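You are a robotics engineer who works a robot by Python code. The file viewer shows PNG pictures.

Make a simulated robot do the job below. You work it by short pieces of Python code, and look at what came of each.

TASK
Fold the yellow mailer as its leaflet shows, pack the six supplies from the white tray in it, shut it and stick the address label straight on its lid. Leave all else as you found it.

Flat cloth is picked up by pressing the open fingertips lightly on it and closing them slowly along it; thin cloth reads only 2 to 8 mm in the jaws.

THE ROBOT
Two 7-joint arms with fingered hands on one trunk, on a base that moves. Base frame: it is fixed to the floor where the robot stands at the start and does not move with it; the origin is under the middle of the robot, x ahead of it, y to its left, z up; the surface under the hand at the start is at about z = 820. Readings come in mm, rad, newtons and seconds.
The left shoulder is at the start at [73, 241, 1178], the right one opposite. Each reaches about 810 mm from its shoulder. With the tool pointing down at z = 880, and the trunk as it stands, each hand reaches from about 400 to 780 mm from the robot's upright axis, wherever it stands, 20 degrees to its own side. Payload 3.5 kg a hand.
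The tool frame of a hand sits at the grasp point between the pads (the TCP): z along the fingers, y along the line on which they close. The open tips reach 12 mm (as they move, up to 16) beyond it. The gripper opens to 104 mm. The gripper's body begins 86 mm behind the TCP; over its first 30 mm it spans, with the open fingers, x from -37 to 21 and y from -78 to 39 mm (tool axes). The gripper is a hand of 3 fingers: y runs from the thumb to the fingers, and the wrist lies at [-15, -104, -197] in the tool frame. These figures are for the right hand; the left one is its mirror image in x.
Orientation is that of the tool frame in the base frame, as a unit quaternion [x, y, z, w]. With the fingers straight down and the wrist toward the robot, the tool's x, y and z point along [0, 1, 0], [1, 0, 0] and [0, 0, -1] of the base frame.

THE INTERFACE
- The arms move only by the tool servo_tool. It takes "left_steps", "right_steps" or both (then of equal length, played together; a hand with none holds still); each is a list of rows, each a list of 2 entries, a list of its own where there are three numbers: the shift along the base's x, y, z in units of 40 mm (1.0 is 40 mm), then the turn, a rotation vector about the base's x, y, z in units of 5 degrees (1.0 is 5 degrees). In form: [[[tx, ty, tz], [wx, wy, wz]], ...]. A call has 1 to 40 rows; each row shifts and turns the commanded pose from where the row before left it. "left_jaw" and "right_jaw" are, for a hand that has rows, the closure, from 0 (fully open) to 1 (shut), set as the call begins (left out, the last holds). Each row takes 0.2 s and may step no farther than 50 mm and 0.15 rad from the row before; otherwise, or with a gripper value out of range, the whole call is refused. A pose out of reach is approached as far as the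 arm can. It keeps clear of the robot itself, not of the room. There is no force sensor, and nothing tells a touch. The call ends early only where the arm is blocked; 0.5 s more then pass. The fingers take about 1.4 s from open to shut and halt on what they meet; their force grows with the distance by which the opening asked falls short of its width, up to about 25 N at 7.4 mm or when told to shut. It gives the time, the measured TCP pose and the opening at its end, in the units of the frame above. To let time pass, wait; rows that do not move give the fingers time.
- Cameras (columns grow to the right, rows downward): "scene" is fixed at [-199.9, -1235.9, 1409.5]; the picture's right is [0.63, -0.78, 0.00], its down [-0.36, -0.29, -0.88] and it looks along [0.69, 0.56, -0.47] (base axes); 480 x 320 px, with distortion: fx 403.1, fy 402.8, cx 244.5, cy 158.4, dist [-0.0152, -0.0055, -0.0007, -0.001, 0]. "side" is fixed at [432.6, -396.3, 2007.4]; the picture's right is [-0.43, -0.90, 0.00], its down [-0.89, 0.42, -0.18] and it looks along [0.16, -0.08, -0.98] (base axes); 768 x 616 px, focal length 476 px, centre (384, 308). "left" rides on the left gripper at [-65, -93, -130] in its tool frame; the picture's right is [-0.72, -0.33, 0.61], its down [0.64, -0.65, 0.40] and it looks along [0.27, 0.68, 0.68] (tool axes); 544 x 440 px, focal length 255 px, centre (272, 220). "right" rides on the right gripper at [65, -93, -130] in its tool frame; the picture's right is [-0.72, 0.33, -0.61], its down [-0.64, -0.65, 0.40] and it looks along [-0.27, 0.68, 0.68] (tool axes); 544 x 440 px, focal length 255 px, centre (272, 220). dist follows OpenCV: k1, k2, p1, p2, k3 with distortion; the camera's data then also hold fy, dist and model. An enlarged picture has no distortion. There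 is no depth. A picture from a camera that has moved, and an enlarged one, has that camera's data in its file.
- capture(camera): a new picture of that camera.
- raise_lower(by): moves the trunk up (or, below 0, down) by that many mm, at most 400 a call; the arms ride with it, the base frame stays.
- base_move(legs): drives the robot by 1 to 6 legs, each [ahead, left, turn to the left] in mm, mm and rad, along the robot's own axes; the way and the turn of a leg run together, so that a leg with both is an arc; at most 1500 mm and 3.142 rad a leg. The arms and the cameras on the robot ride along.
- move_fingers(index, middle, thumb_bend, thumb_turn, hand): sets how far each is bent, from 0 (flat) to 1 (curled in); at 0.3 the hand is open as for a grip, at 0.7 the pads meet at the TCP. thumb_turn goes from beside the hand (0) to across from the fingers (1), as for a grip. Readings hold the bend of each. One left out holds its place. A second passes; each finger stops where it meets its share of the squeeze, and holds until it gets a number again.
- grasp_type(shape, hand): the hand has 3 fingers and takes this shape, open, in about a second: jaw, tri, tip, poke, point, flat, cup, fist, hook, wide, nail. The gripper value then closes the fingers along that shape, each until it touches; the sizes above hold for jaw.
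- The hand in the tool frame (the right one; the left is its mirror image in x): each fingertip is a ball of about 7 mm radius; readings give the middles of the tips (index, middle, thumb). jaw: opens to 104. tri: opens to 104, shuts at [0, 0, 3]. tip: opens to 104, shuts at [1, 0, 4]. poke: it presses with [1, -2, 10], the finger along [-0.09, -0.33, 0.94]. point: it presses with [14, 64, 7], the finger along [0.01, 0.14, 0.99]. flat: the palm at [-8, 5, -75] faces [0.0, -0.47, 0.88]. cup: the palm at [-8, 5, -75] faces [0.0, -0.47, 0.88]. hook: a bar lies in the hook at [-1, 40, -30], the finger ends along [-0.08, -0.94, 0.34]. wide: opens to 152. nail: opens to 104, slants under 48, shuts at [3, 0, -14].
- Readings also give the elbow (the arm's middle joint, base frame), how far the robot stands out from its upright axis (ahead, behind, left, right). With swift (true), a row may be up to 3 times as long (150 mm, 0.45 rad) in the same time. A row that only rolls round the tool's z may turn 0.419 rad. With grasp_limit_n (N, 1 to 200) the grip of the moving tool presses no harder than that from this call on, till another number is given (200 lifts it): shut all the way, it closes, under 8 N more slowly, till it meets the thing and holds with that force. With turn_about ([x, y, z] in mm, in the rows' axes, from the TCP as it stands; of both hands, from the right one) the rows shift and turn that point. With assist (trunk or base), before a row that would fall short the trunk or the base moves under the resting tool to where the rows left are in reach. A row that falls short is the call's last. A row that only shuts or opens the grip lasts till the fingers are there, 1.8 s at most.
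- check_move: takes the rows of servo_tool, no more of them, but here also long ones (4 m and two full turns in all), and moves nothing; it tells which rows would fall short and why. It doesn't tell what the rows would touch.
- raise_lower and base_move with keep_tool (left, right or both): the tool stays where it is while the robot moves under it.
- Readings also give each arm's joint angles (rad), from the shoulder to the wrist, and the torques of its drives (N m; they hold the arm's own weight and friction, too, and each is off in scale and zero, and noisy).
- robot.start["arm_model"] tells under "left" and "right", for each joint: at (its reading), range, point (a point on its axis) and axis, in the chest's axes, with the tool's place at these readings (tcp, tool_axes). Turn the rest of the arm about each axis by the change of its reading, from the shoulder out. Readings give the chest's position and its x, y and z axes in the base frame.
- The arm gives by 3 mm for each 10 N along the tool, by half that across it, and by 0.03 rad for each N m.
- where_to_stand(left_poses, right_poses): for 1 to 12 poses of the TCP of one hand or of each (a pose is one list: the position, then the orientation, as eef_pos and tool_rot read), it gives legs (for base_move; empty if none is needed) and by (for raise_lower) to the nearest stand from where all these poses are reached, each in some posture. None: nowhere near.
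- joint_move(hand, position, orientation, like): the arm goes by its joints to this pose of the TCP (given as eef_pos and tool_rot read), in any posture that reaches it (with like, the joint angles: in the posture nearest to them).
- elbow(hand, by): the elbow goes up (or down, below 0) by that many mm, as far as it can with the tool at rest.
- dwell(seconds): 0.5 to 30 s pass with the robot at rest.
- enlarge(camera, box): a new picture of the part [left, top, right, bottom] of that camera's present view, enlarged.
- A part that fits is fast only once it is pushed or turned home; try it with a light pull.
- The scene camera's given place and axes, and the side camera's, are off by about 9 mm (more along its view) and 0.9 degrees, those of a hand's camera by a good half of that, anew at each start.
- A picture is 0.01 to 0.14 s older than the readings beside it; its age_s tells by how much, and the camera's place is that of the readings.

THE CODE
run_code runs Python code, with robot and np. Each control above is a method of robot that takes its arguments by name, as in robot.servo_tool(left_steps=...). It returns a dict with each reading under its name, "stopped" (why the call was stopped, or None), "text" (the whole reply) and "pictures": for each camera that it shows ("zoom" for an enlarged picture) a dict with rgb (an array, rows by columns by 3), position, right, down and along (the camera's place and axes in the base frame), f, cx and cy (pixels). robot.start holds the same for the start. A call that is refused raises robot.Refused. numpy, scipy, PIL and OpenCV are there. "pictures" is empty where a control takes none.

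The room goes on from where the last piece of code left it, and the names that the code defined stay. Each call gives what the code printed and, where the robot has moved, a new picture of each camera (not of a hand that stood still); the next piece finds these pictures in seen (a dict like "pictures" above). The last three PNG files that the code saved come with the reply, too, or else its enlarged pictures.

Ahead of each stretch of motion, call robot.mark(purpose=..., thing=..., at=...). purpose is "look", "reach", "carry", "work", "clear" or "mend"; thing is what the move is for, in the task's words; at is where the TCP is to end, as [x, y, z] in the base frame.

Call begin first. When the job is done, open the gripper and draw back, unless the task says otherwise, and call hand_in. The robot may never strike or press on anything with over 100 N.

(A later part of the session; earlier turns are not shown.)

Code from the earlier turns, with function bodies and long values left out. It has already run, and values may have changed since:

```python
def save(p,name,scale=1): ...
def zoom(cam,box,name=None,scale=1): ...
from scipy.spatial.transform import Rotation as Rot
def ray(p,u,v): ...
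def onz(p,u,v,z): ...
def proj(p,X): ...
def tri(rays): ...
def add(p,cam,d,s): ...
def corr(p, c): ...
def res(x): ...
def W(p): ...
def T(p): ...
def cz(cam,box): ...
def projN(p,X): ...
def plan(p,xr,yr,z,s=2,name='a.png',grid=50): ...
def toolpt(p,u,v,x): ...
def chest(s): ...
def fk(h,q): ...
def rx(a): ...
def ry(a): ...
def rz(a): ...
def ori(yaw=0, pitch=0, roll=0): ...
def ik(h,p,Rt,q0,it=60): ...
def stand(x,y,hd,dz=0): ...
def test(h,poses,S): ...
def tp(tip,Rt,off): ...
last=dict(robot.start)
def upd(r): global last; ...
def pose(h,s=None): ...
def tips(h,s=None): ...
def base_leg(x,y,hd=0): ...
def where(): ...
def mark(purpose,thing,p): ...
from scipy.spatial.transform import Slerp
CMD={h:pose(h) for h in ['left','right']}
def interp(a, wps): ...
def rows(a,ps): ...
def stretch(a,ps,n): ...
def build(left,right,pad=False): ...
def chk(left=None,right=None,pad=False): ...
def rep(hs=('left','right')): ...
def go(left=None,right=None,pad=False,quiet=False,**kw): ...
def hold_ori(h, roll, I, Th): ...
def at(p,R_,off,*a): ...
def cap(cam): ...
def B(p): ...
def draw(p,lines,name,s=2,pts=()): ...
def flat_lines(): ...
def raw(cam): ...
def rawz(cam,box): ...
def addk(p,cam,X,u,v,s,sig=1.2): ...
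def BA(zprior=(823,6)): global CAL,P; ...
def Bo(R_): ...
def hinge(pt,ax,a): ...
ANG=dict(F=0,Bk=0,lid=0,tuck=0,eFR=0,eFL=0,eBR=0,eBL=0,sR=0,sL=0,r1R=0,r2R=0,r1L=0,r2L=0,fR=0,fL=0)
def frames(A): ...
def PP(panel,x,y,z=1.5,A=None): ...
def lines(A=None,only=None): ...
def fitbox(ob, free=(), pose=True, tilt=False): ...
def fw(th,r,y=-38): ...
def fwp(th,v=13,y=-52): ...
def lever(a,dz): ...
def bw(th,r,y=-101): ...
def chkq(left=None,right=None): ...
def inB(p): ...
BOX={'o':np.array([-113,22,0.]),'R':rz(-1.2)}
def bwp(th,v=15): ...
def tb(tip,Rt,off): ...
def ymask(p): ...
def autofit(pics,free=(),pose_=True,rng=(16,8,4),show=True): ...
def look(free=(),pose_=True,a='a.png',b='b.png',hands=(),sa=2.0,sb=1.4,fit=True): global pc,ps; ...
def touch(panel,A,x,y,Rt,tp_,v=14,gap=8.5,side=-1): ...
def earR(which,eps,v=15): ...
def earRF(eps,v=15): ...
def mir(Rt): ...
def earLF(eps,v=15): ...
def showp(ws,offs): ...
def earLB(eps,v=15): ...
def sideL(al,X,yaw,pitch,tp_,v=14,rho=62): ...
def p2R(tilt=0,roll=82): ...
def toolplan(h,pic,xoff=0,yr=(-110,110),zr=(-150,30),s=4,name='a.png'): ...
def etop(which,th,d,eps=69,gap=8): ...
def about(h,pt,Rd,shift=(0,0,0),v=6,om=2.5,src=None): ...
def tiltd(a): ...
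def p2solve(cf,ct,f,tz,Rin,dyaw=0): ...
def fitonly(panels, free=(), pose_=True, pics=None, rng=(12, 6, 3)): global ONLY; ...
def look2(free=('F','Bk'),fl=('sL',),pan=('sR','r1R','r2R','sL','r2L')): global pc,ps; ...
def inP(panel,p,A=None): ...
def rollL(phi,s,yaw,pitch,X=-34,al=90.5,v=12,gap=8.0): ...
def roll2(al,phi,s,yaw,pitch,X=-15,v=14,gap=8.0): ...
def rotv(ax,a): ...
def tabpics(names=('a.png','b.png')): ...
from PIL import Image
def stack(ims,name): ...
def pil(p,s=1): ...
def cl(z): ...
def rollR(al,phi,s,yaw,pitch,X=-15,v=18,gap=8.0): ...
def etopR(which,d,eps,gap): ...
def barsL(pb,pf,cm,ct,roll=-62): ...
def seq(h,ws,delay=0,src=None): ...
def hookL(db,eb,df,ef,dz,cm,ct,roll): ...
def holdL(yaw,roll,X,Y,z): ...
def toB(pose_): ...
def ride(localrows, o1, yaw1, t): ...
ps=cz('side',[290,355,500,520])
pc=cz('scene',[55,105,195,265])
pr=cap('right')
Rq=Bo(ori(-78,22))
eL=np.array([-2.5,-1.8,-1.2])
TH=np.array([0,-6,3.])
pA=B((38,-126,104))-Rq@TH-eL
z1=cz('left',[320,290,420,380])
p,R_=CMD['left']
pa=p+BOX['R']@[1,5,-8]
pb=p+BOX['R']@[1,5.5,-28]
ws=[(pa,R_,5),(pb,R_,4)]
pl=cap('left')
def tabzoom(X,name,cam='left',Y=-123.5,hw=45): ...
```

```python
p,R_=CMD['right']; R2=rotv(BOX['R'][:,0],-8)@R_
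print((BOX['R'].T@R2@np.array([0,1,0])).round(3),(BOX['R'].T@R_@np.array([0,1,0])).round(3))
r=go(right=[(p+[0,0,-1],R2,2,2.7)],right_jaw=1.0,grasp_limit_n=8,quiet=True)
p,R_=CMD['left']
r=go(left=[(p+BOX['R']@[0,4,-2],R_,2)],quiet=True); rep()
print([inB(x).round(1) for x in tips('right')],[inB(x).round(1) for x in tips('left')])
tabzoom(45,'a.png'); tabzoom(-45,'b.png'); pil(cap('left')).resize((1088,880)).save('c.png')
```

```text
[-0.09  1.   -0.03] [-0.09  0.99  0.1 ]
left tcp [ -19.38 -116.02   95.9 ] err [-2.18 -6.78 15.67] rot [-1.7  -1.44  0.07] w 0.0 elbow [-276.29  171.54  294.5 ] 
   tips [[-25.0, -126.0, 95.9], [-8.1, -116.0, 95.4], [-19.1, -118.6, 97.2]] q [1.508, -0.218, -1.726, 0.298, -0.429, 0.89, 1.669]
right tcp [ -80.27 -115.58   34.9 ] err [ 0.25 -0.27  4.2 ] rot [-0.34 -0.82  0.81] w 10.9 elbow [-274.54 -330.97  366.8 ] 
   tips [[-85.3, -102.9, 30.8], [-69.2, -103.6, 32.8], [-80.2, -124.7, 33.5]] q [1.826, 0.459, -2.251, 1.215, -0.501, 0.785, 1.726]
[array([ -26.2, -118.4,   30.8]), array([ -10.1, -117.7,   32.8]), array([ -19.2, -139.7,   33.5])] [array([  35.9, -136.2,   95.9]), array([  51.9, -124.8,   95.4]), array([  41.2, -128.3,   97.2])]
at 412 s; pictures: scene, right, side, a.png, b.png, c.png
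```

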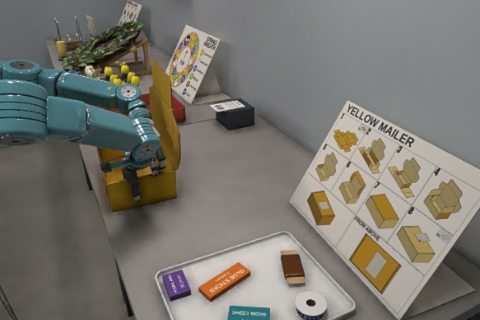

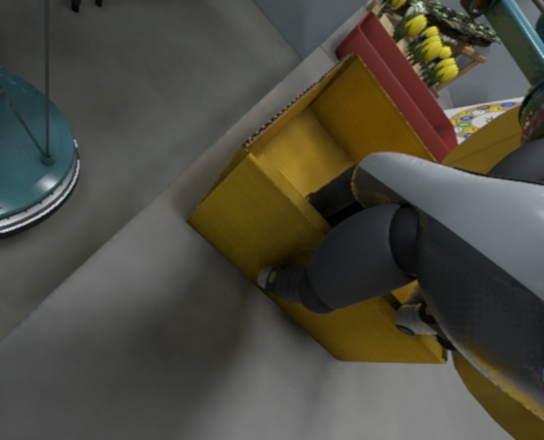

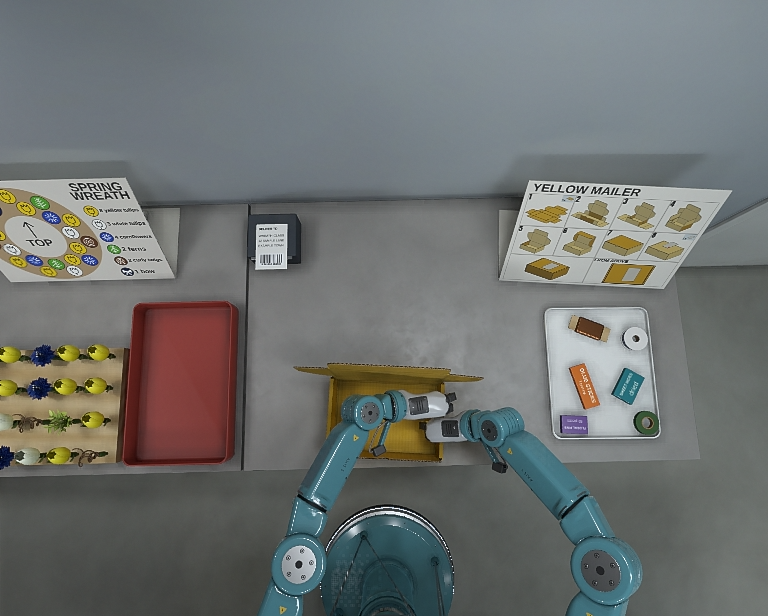

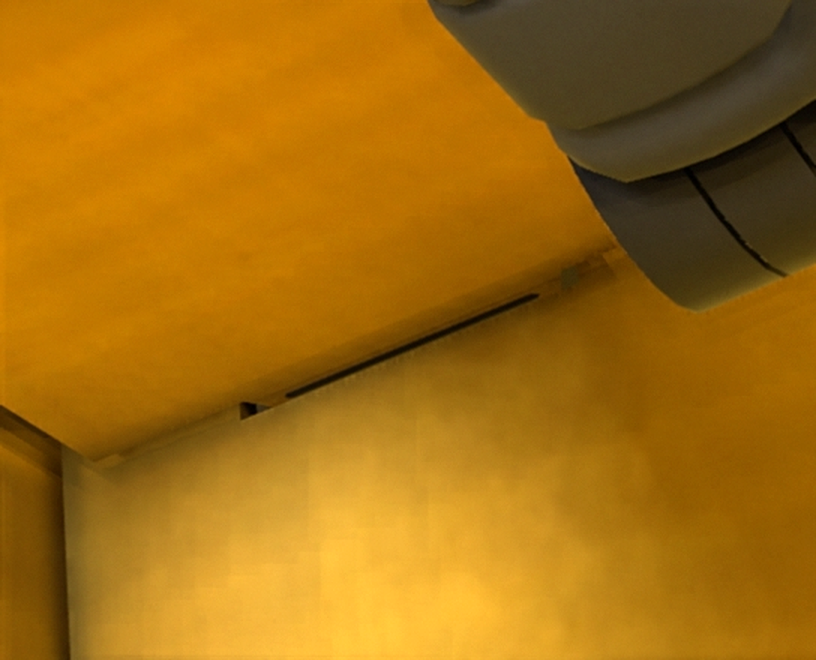

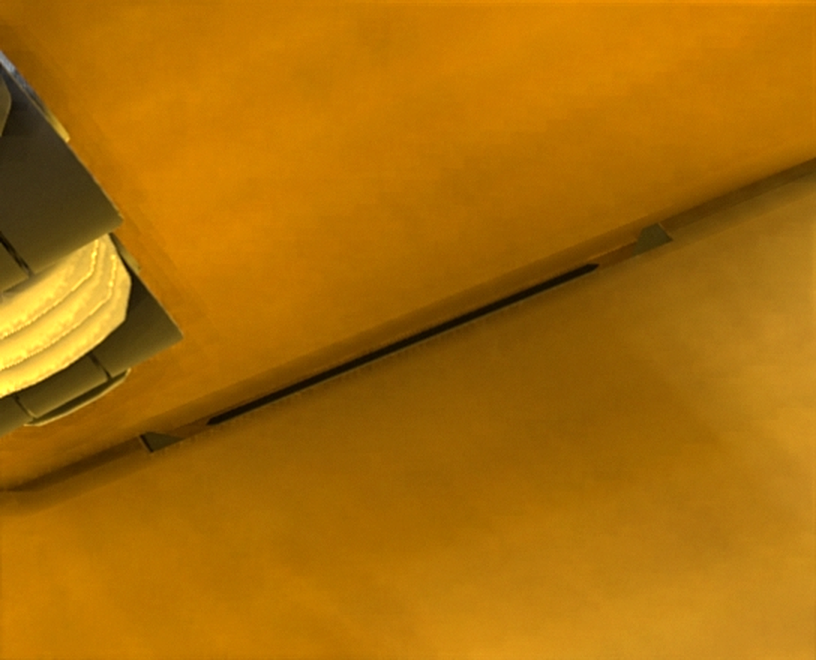

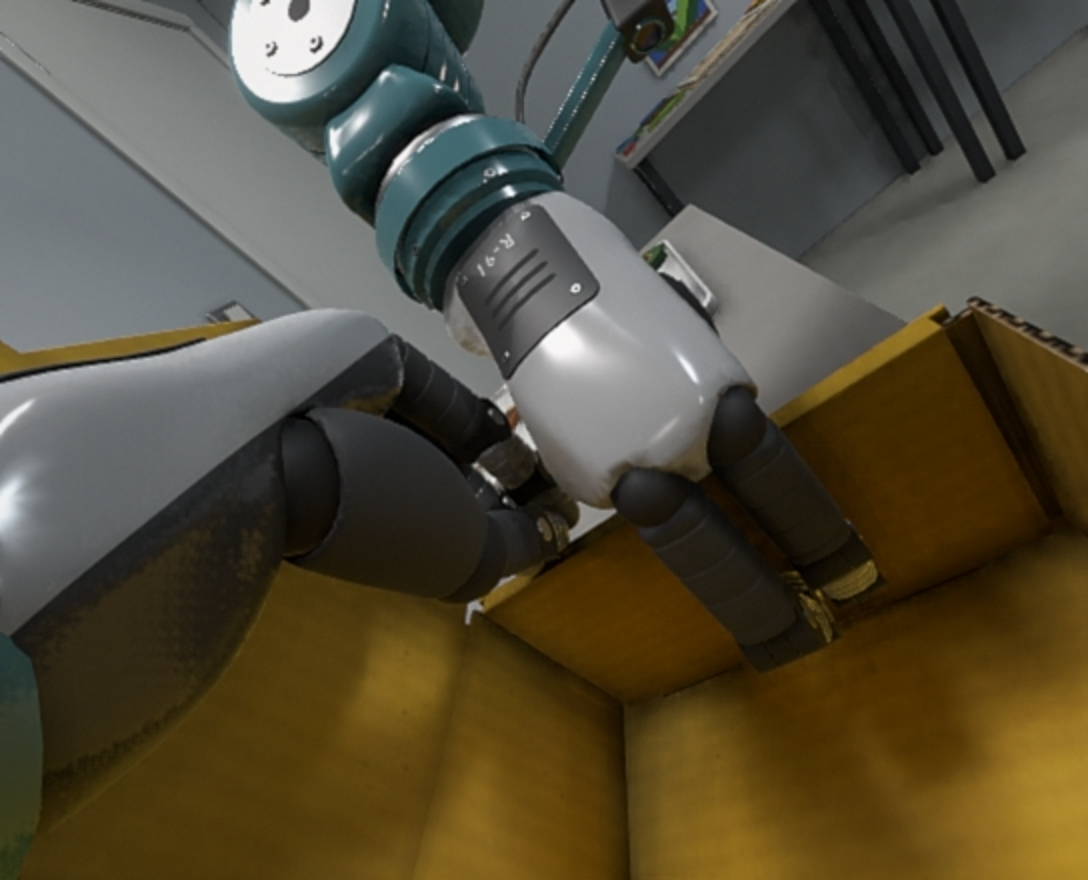

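```python
p,R_=CMD['right']
r=go(right=[(p+[0,0,3],R_,2)],right_jaw=0.76,grasp_limit_n=200,quiet=True); rep()
print([inB(x).round(1) for x in tips('right')],[inB(x).round(1) for x in tips('left')])
tabzoom(45,'a.png'); tabzoom(-45,'b.png'); pil(cap('left')).resize((1088,880)).save('c.png')
```

```text
left tcp [ -18.66 -117.12   95.  ] err [-1.46 -7.88 14.77] rot [-1.74 -1.31  0.16] w 0.0 elbow [-275.6   169.54  293.7 ] 
   tips [[-25.3, -116.6, 93.2], [-7.7, -118.2, 95.0], [-17.7, -126.4, 103.2]] q [1.508, -0.215, -1.728, 0.305, -0.429, 0.881, 1.67]
right tcp [ -78.   -115.75   36.9 ] err [ 2.53 -0.44  3.2 ] rot [-0.36 -0.71  0.81] w 35.9 elbow [-274.92 -331.58  373.1 ] 
   tips [[-85.0, -90.0, 32.3], [-66.7, -91.1, 31.2], [-77.3, -141.9, 35.6]] q [1.831, 0.461, -2.251, 1.215, -0.499, 0.791, 1.728]
[array([ -27. , -105.5,   32.3]), array([  -8.6, -105. ,   31.2]), array([ -14.9, -156.5,   35.6])] [array([  34.8, -126.9,   93.2]), array([  52.4, -126.9,   95. ]), array([  43.2, -135.9,  103.2])]
at 414 s; pictures: scene, right, side, a.png, b.png, c.png
```

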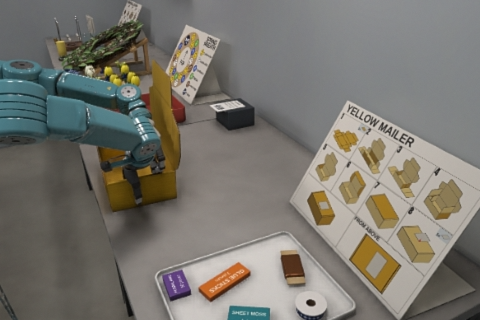

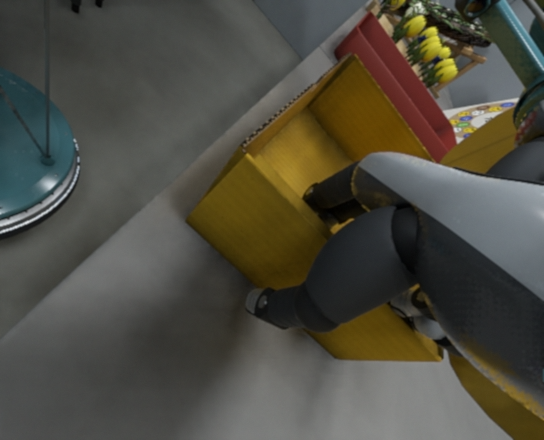

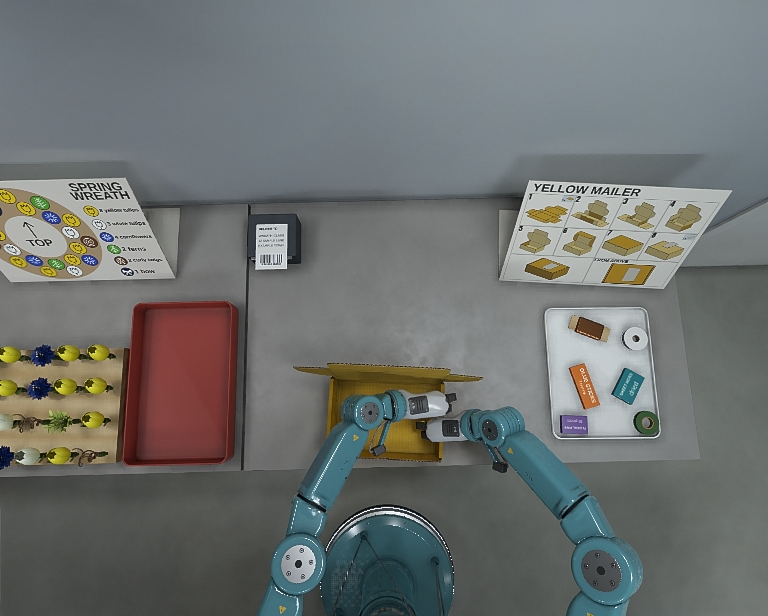

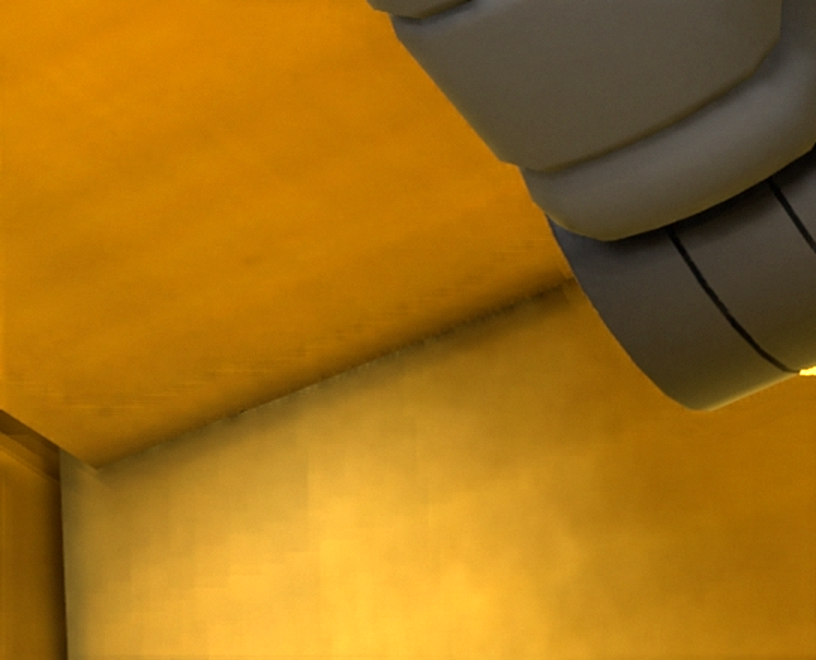

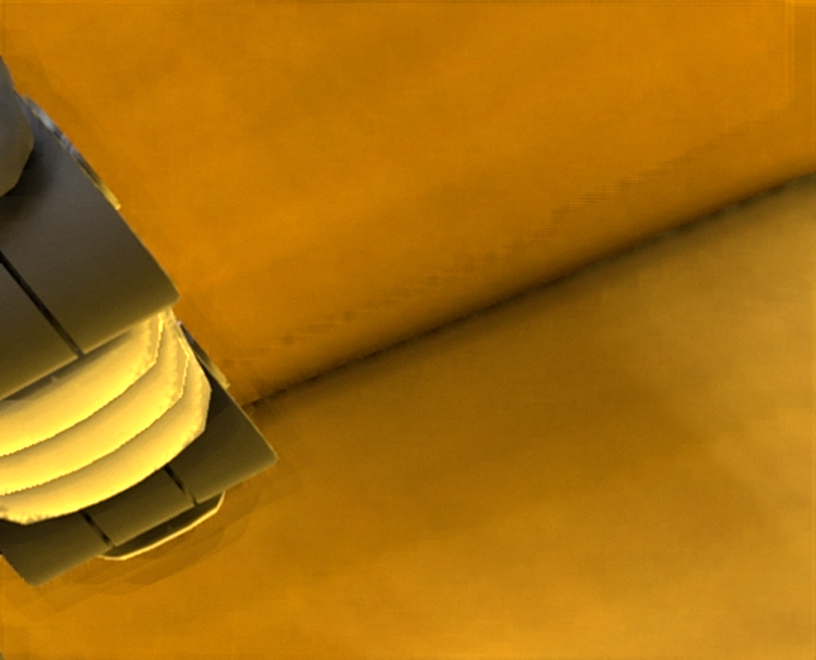

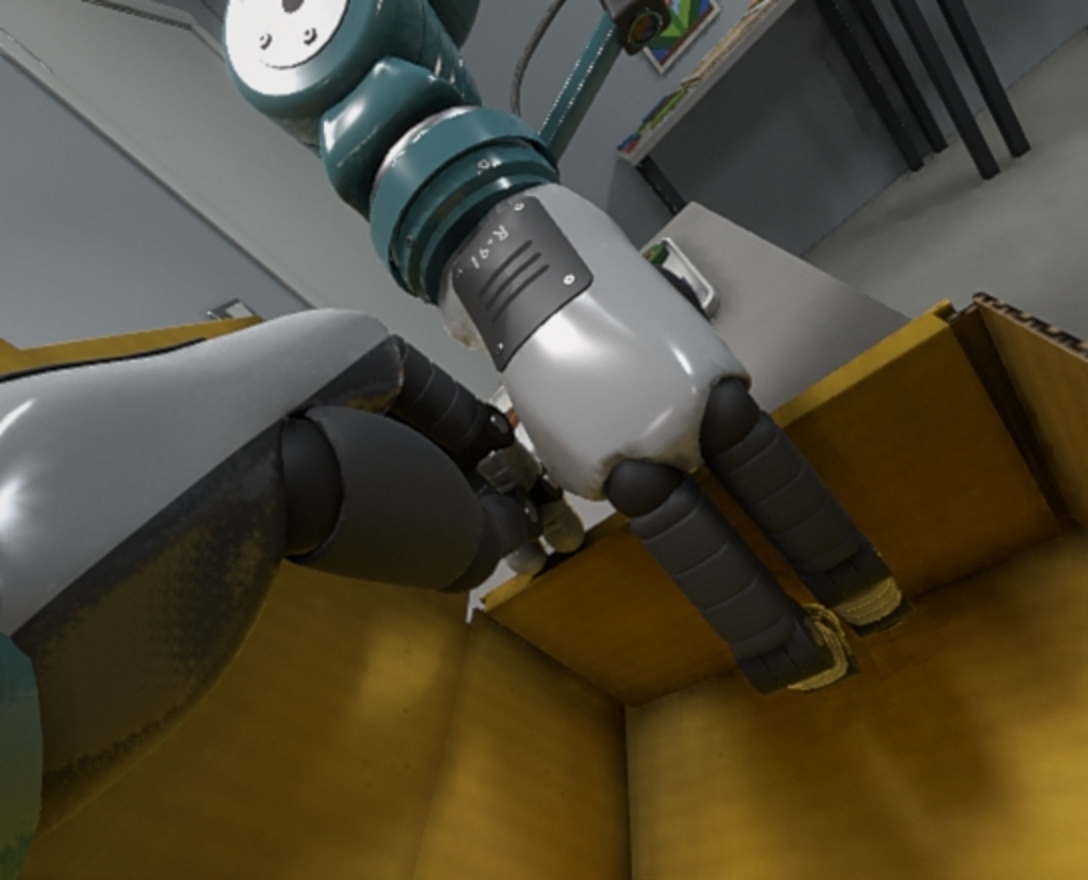

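```python
p,R_=CMD['left']
mark('clear','right roll of the mailer',p+[0,0,36])
r=go(left=[(p+BOX['R']@[0,-4,18],R_,6),(p+BOX['R']@[0,-3,36],R_,9)]); rep(['right'])
tabzoom(45,'a.png'); tabzoom(-45,'b.png'); 
pic=cap('right'); u,v=proj(pic,W(B((-40,123,10)))); z=cz('right',[int(u-55),int(v-55),int(u+55),int(v+35)]); pil(z).resize((1088,880),Image.LANCZOS).point(lambda v:min(255,v*1.8)).save('c.png')
```

```text
left tcp [ -19.99 -114.21  114.  ] err [-2.53 -1.98 -2.23] rot [-0.59 -1.08  0.29] w 0.0 elbow [-266.68  200.33  312.5 ] 
   tips [[-26.2, -112.9, 113.1], [-7.8, -111.7, 112.5], [-17.7, -124.2, 121.9]] q [1.58, -0.12, -1.759, 0.517, -0.459, 0.803, 1.789]
right tcp [ -77.56 -114.78   35.4 ] err [2.97 0.53 1.7 ] rot [-0.41 -0.49  0.81] w 35.9 elbow [-277.29 -332.66  371.  ] 
   tips [[-84.6, -89.0, 30.8], [-66.3, -90.1, 29.6], [-76.9, -140.9, 34.1]] q [1.833, 0.461, -2.251, 1.216, -0.501, 0.789, 1.73]
at 416 s; pictures: scene, left, side, a.png, b.png, c.png
```

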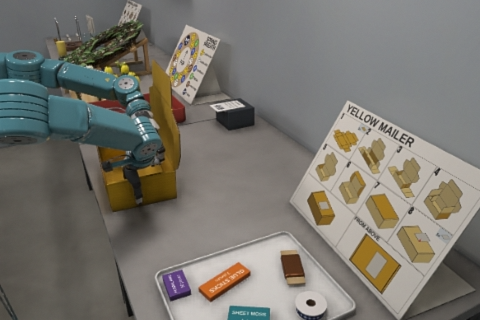

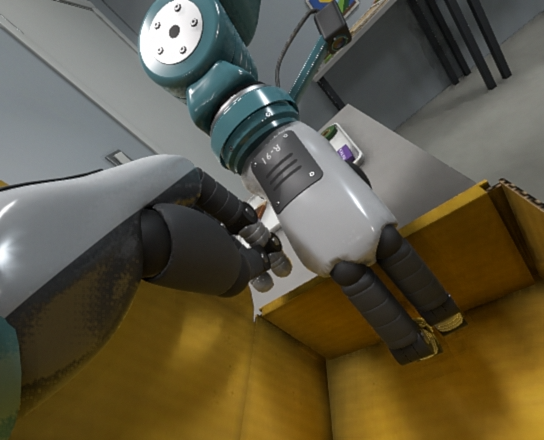

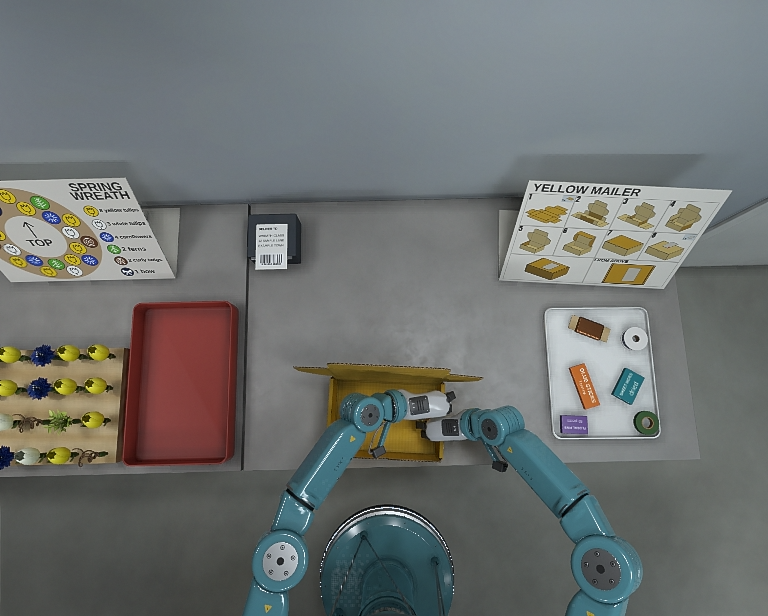

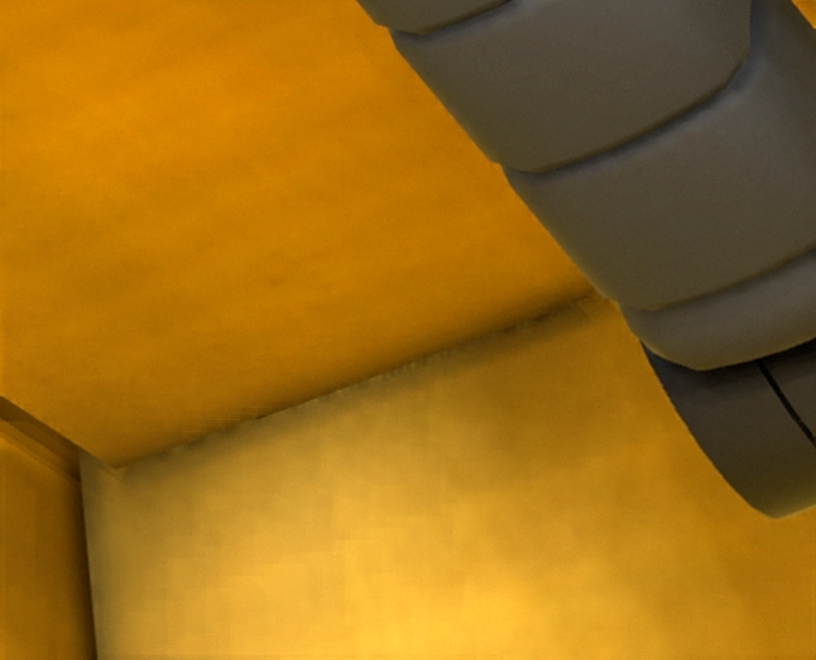

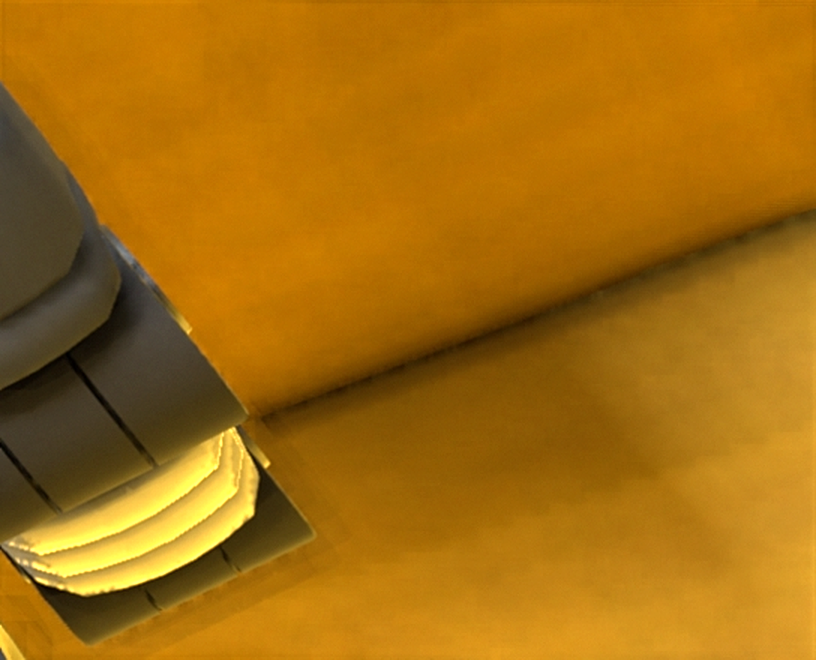

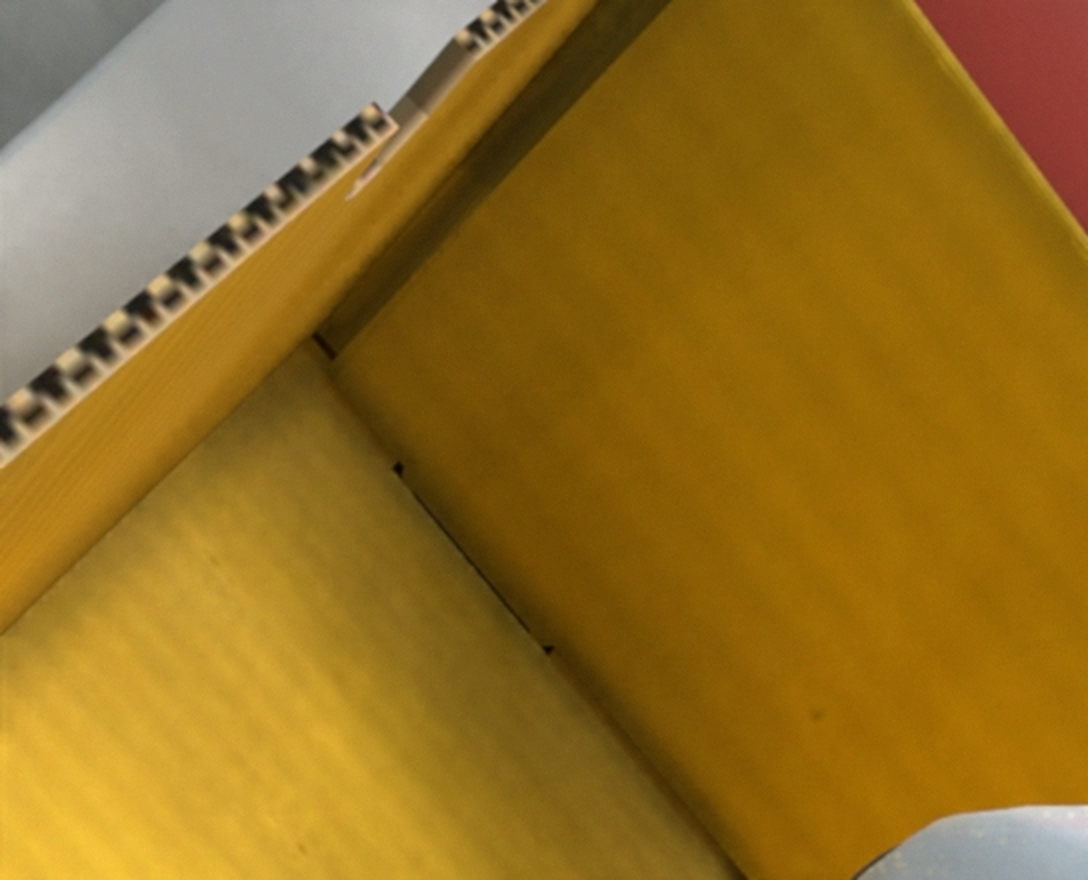

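```python
ANG.update(sR=89.5,r1R=88,r2R=92,lid=-1.3)
ft=np.array(last['left_fingertips']); print(ft)
FC=ft[:2].mean(0)
Rq=Bo(ori(-88,14)); print((Rq@ft.T).T.round(1))
eL=np.array([-1.5,-2,-1.2])
pH=B((0,125.5,110))-Rq@FC-eL
p,R_=CMD['left']
ws=[((p+pH)/2+[0,0,10],Slerp([0,1],Rot.from_matrix([R_,Rq]))(0.5).as_matrix(),38),(pH,Rq,30)]
if chk(left=ws+[(pH-[0,0,36],Rq)]):
    mark('reach','left roll of the mailer',pH)
    r=go(left=ws)
ps=cz('side',[290,355,500,520]);pc=cz('scene',[55,105,195,265]); pr=cap('right')
fitonly(('F','fL','fR','sL','sR','lid','tuck'),('Bk','lid','F'),pics=[ps,pc,pr])
print([inB(x).round(1) for x in tips('right')],[inB(x).round(1) for x in tips('left')])
draw(cz('side',[305,365,385,470]),lines(),'a.png',1.2,tips('left')); draw(cap('left'),lines(only=('sL','r1L','r2L','F','Bk')),'b.png',1.8,tips('left')); draw(cz('right',[270,20,470,200]),lines(only=('sL','r1L','r2L','F','Bk')),'c.png',1.8,tips('left'))
```

```text
[[-6.  -2.2 -0.1]
 [12.4 -1.5  1.2]
 [ 1.1 12.4 -3.3]]
[[ -5.9   2.5  -0.4]
 [ 12.4   0.5  -1.5]
 [  0.5 -11.3   6.2]]
11 rows: every row is in reach
left tcp [-43.33 137.12 110.8 ] err [-3.19 -1.2  -1.38] rot [-0.9  -1.2   0.19] w 0.0 elbow [-280.88  381.84  326.5 ] 
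   tips [[-49.2, 139.6, 110.2], [-30.9, 137.7, 109.5], [-42.9, 125.9, 117.2]] q [1.635, 0.504, -1.724, 0.969, -0.599, 1.108, 1.649]
auto {'x': -51.4, 'y': 11.6, 'yaw': -4.4, 'Bk': 86.2, 'lid': 0.3, 'F': 88.3} n 314 med 0.86
[array([ -25.5, -103.1,   30.3]), array([  -7.1, -102.8,   29.1]), array([ -13.8, -154.3,   33.6])] [array([ -7.6, 127.7, 110.2]), array([ 10.9, 127.2, 109.5]), array([ -0.3, 114.6, 117.2])]
at 418 s; pictures: scene, left, side, a.png, b.png, c.png
```

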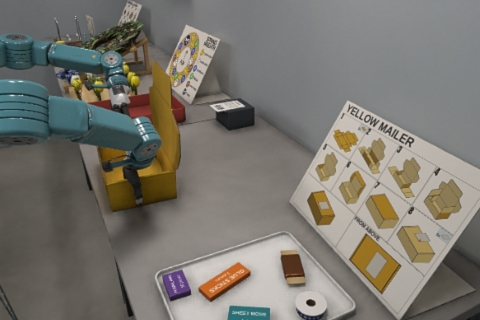

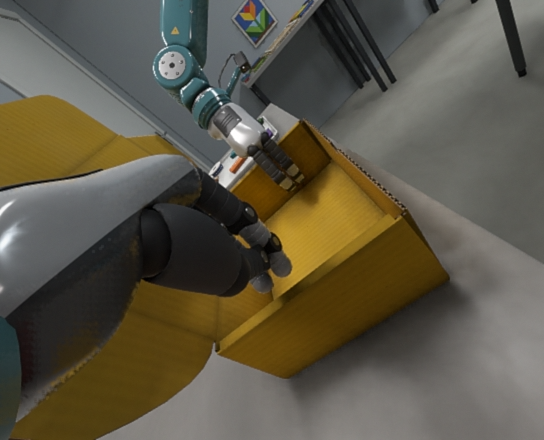

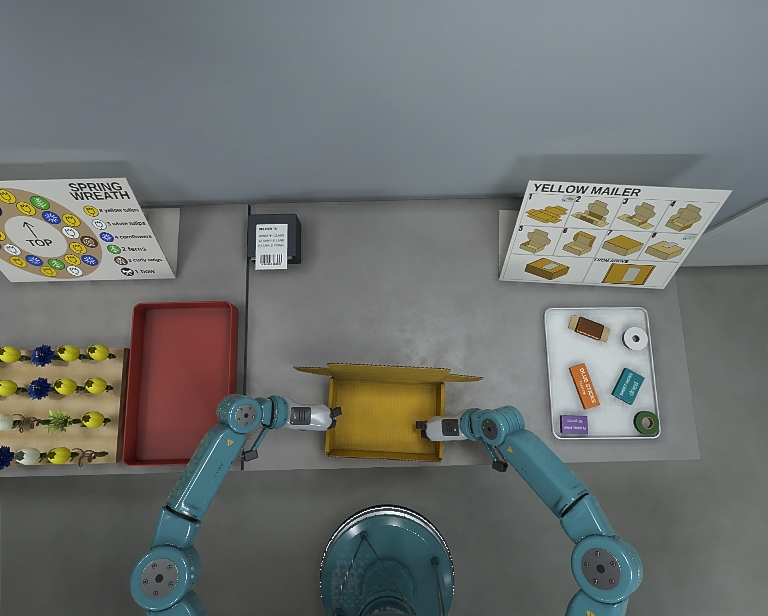

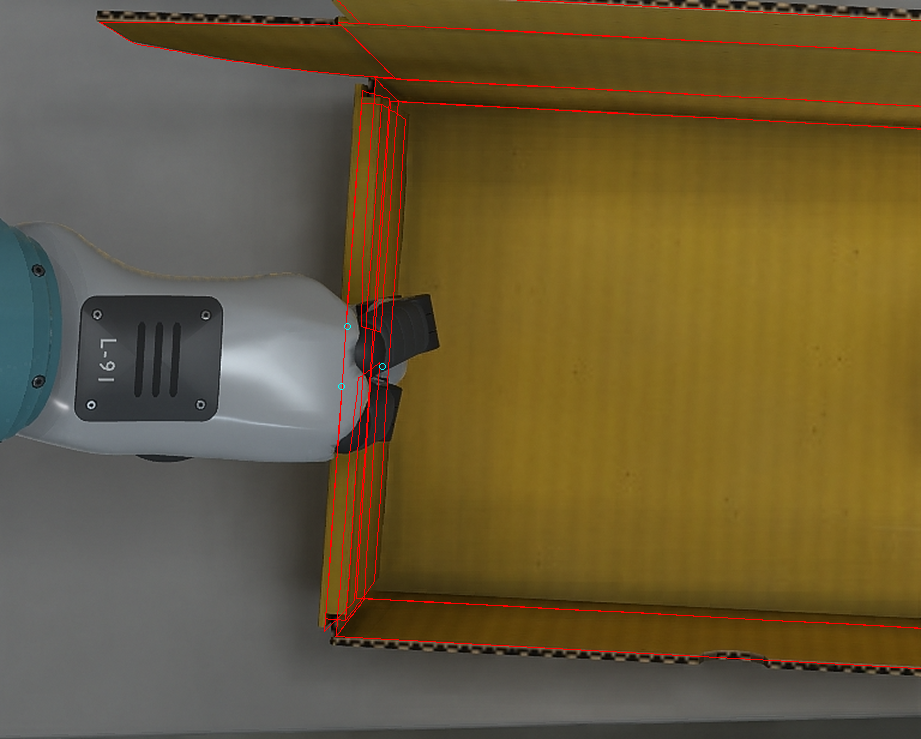

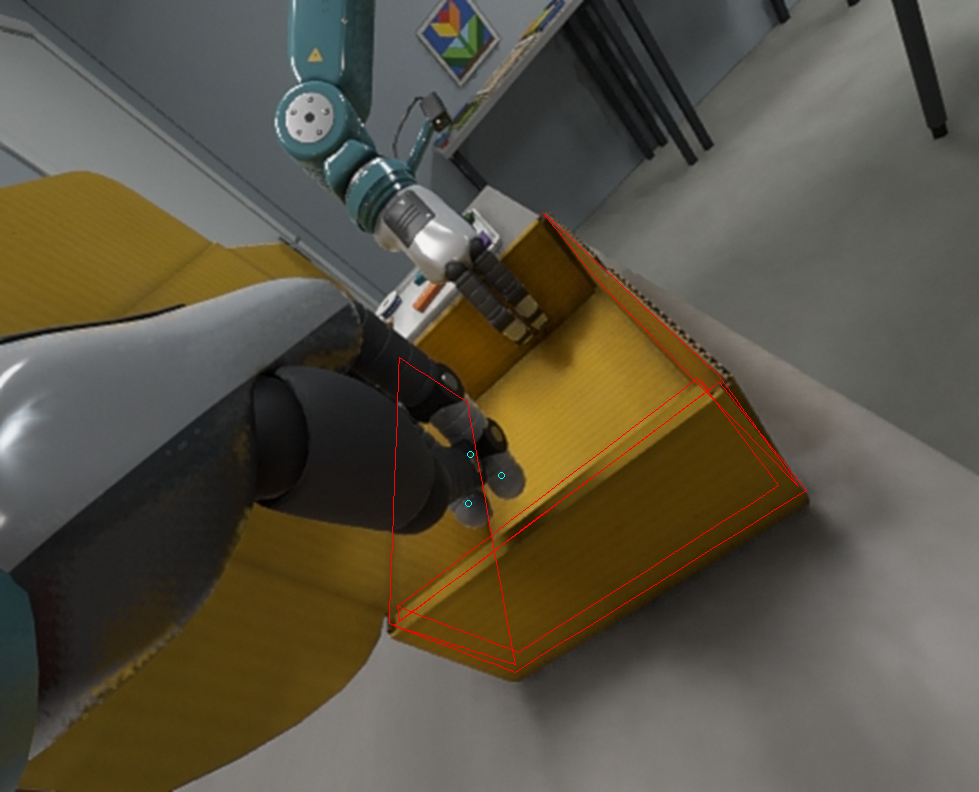

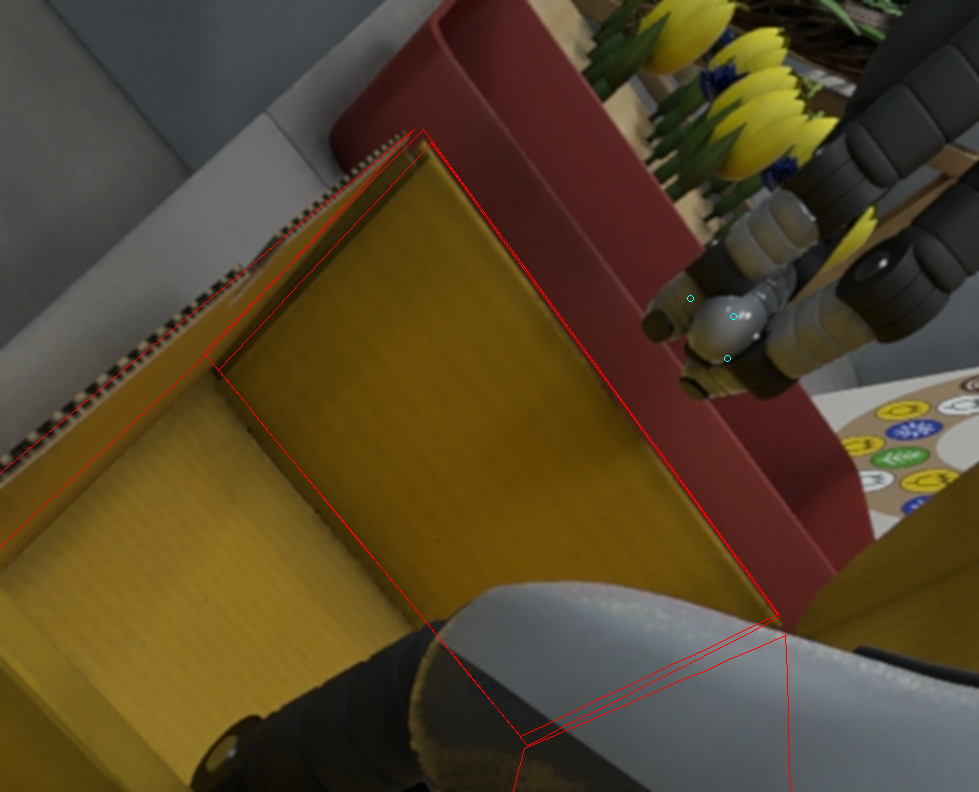

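```python
p,R_=CMD['left']
ws=[(p+BOX['R']@[0,-1.8,-12],R_,6),(p+BOX['R']@[0,-1.0,-31],R_,4)]
mark('work','left roll of the mailer, to seat its tabs',ws[-1][0])
r=go(left=ws)
print([inB(x).round(1) for x in tips('left')])
pic=cap('right'); u,v=proj(pic,W(B((-40,123,10)))); z=cz('right',[int(u-35),int(v-35),int(u+35),int(v+22)]); pil(z).resize((1088,880),Image.LANCZOS).point(lambda v:min(255,v*1.8)).save('a.png')
pil(cz('left',[200,190,430,380])).resize((1088,880)).save('b.png')
```

```text
left tcp [-40.68 132.06  93.7 ] err [-0.47 -5.27 12.52] rot [-1.33 -1.97  0.29] w 0.0 elbow [-276.16  377.29  318.6 ] 
   tips [[-46.6, 134.5, 93.0], [-29.1, 137.8, 95.6], [-40.3, 120.9, 100.2]] q [1.592, 0.478, -1.714, 0.925, -0.597, 1.094, 1.606]
[array([ -4.6, 122.8,  93. ]), array([ 12.6, 127.4,  95.6]), array([  2.7, 109.8, 100.2])]
at 420 s; pictures: scene, left, side, a.png, b.png
```

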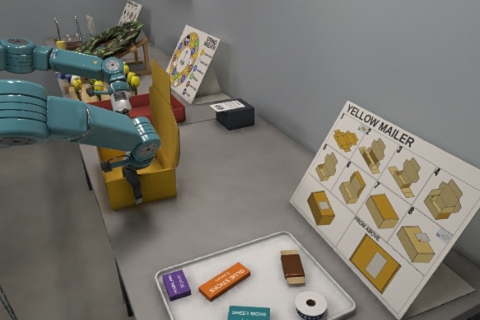

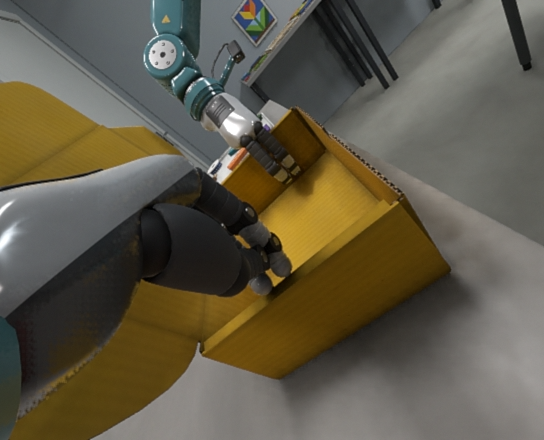

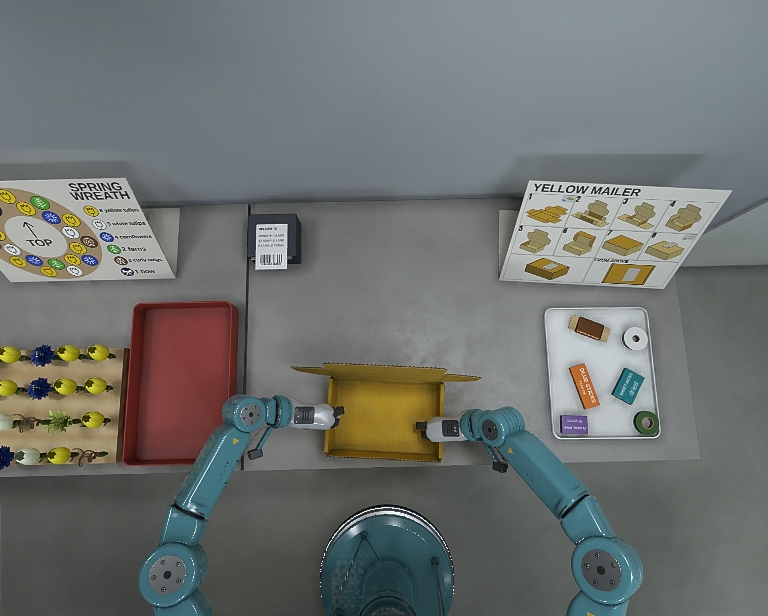

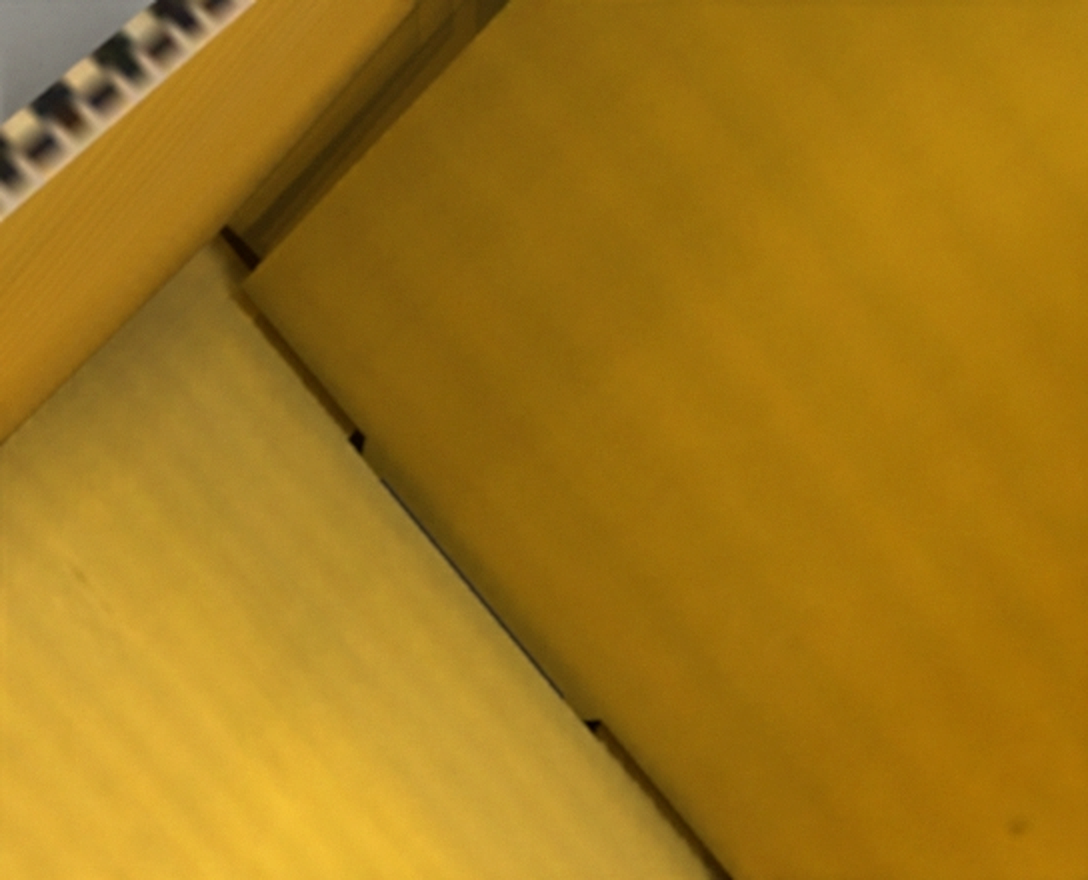

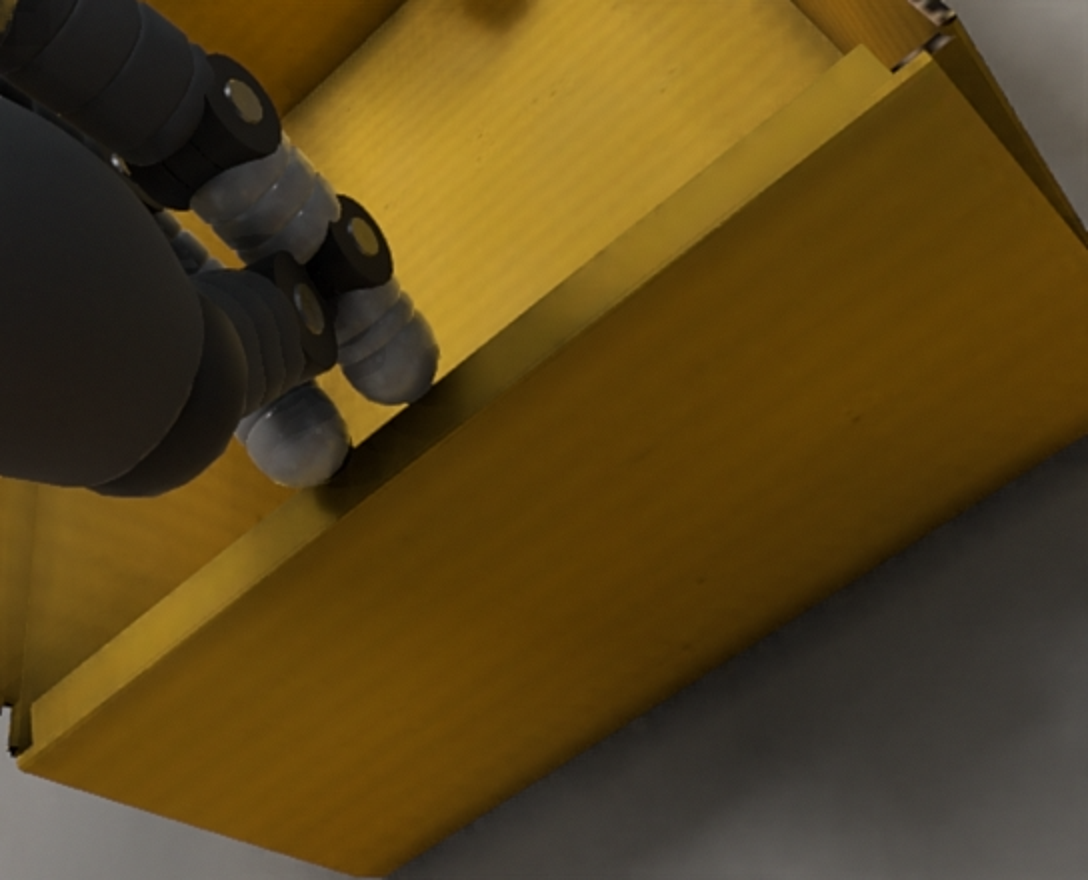

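```python
p,R_=CMD['left']
r=go(left=[(p+BOX['R']@[0,-2,-7],R_,2.5)])
print([inB(x).round(1) for x in tips('left')])
def ltab(name):
    pic=cap('right'); u,v=proj(pic,W(B((-40,123,10)))); z=cz('right',[int(u-35),int(v-35),int(u+35),int(v+22)]); pil(z).resize((1088,880),Image.LANCZOS).point(lambda v:min(255,v*1.8)).save(name)
ltab('a.png')
pil(cz('left',[200,190,430,380])).resize((1088,880)).save('b.png')
draw(cz('side',[290,355,500,520]),lines(),'c.png',1.2)
```

```text
left tcp [-39.82 129.92  89.4 ] err [ 0.55 -5.4  15.22] rot [-1.2  -2.06  0.3 ] w 0.0 elbow [-276.81  372.93  317.2 ] 
   tips [[-45.7, 132.3, 88.7], [-29.3, 136.7, 93.0], [-39.5, 118.8, 95.9]] q [1.585, 0.469, -1.714, 0.915, -0.597, 1.093, 1.597]
[array([ -3.5, 120.8,  88.7]), array([ 12.5, 126.4,  93. ]), array([  3.7, 107.7,  95.9])]
at 421 s; pictures: scene, left, side, a.png, b.png, c.png
```

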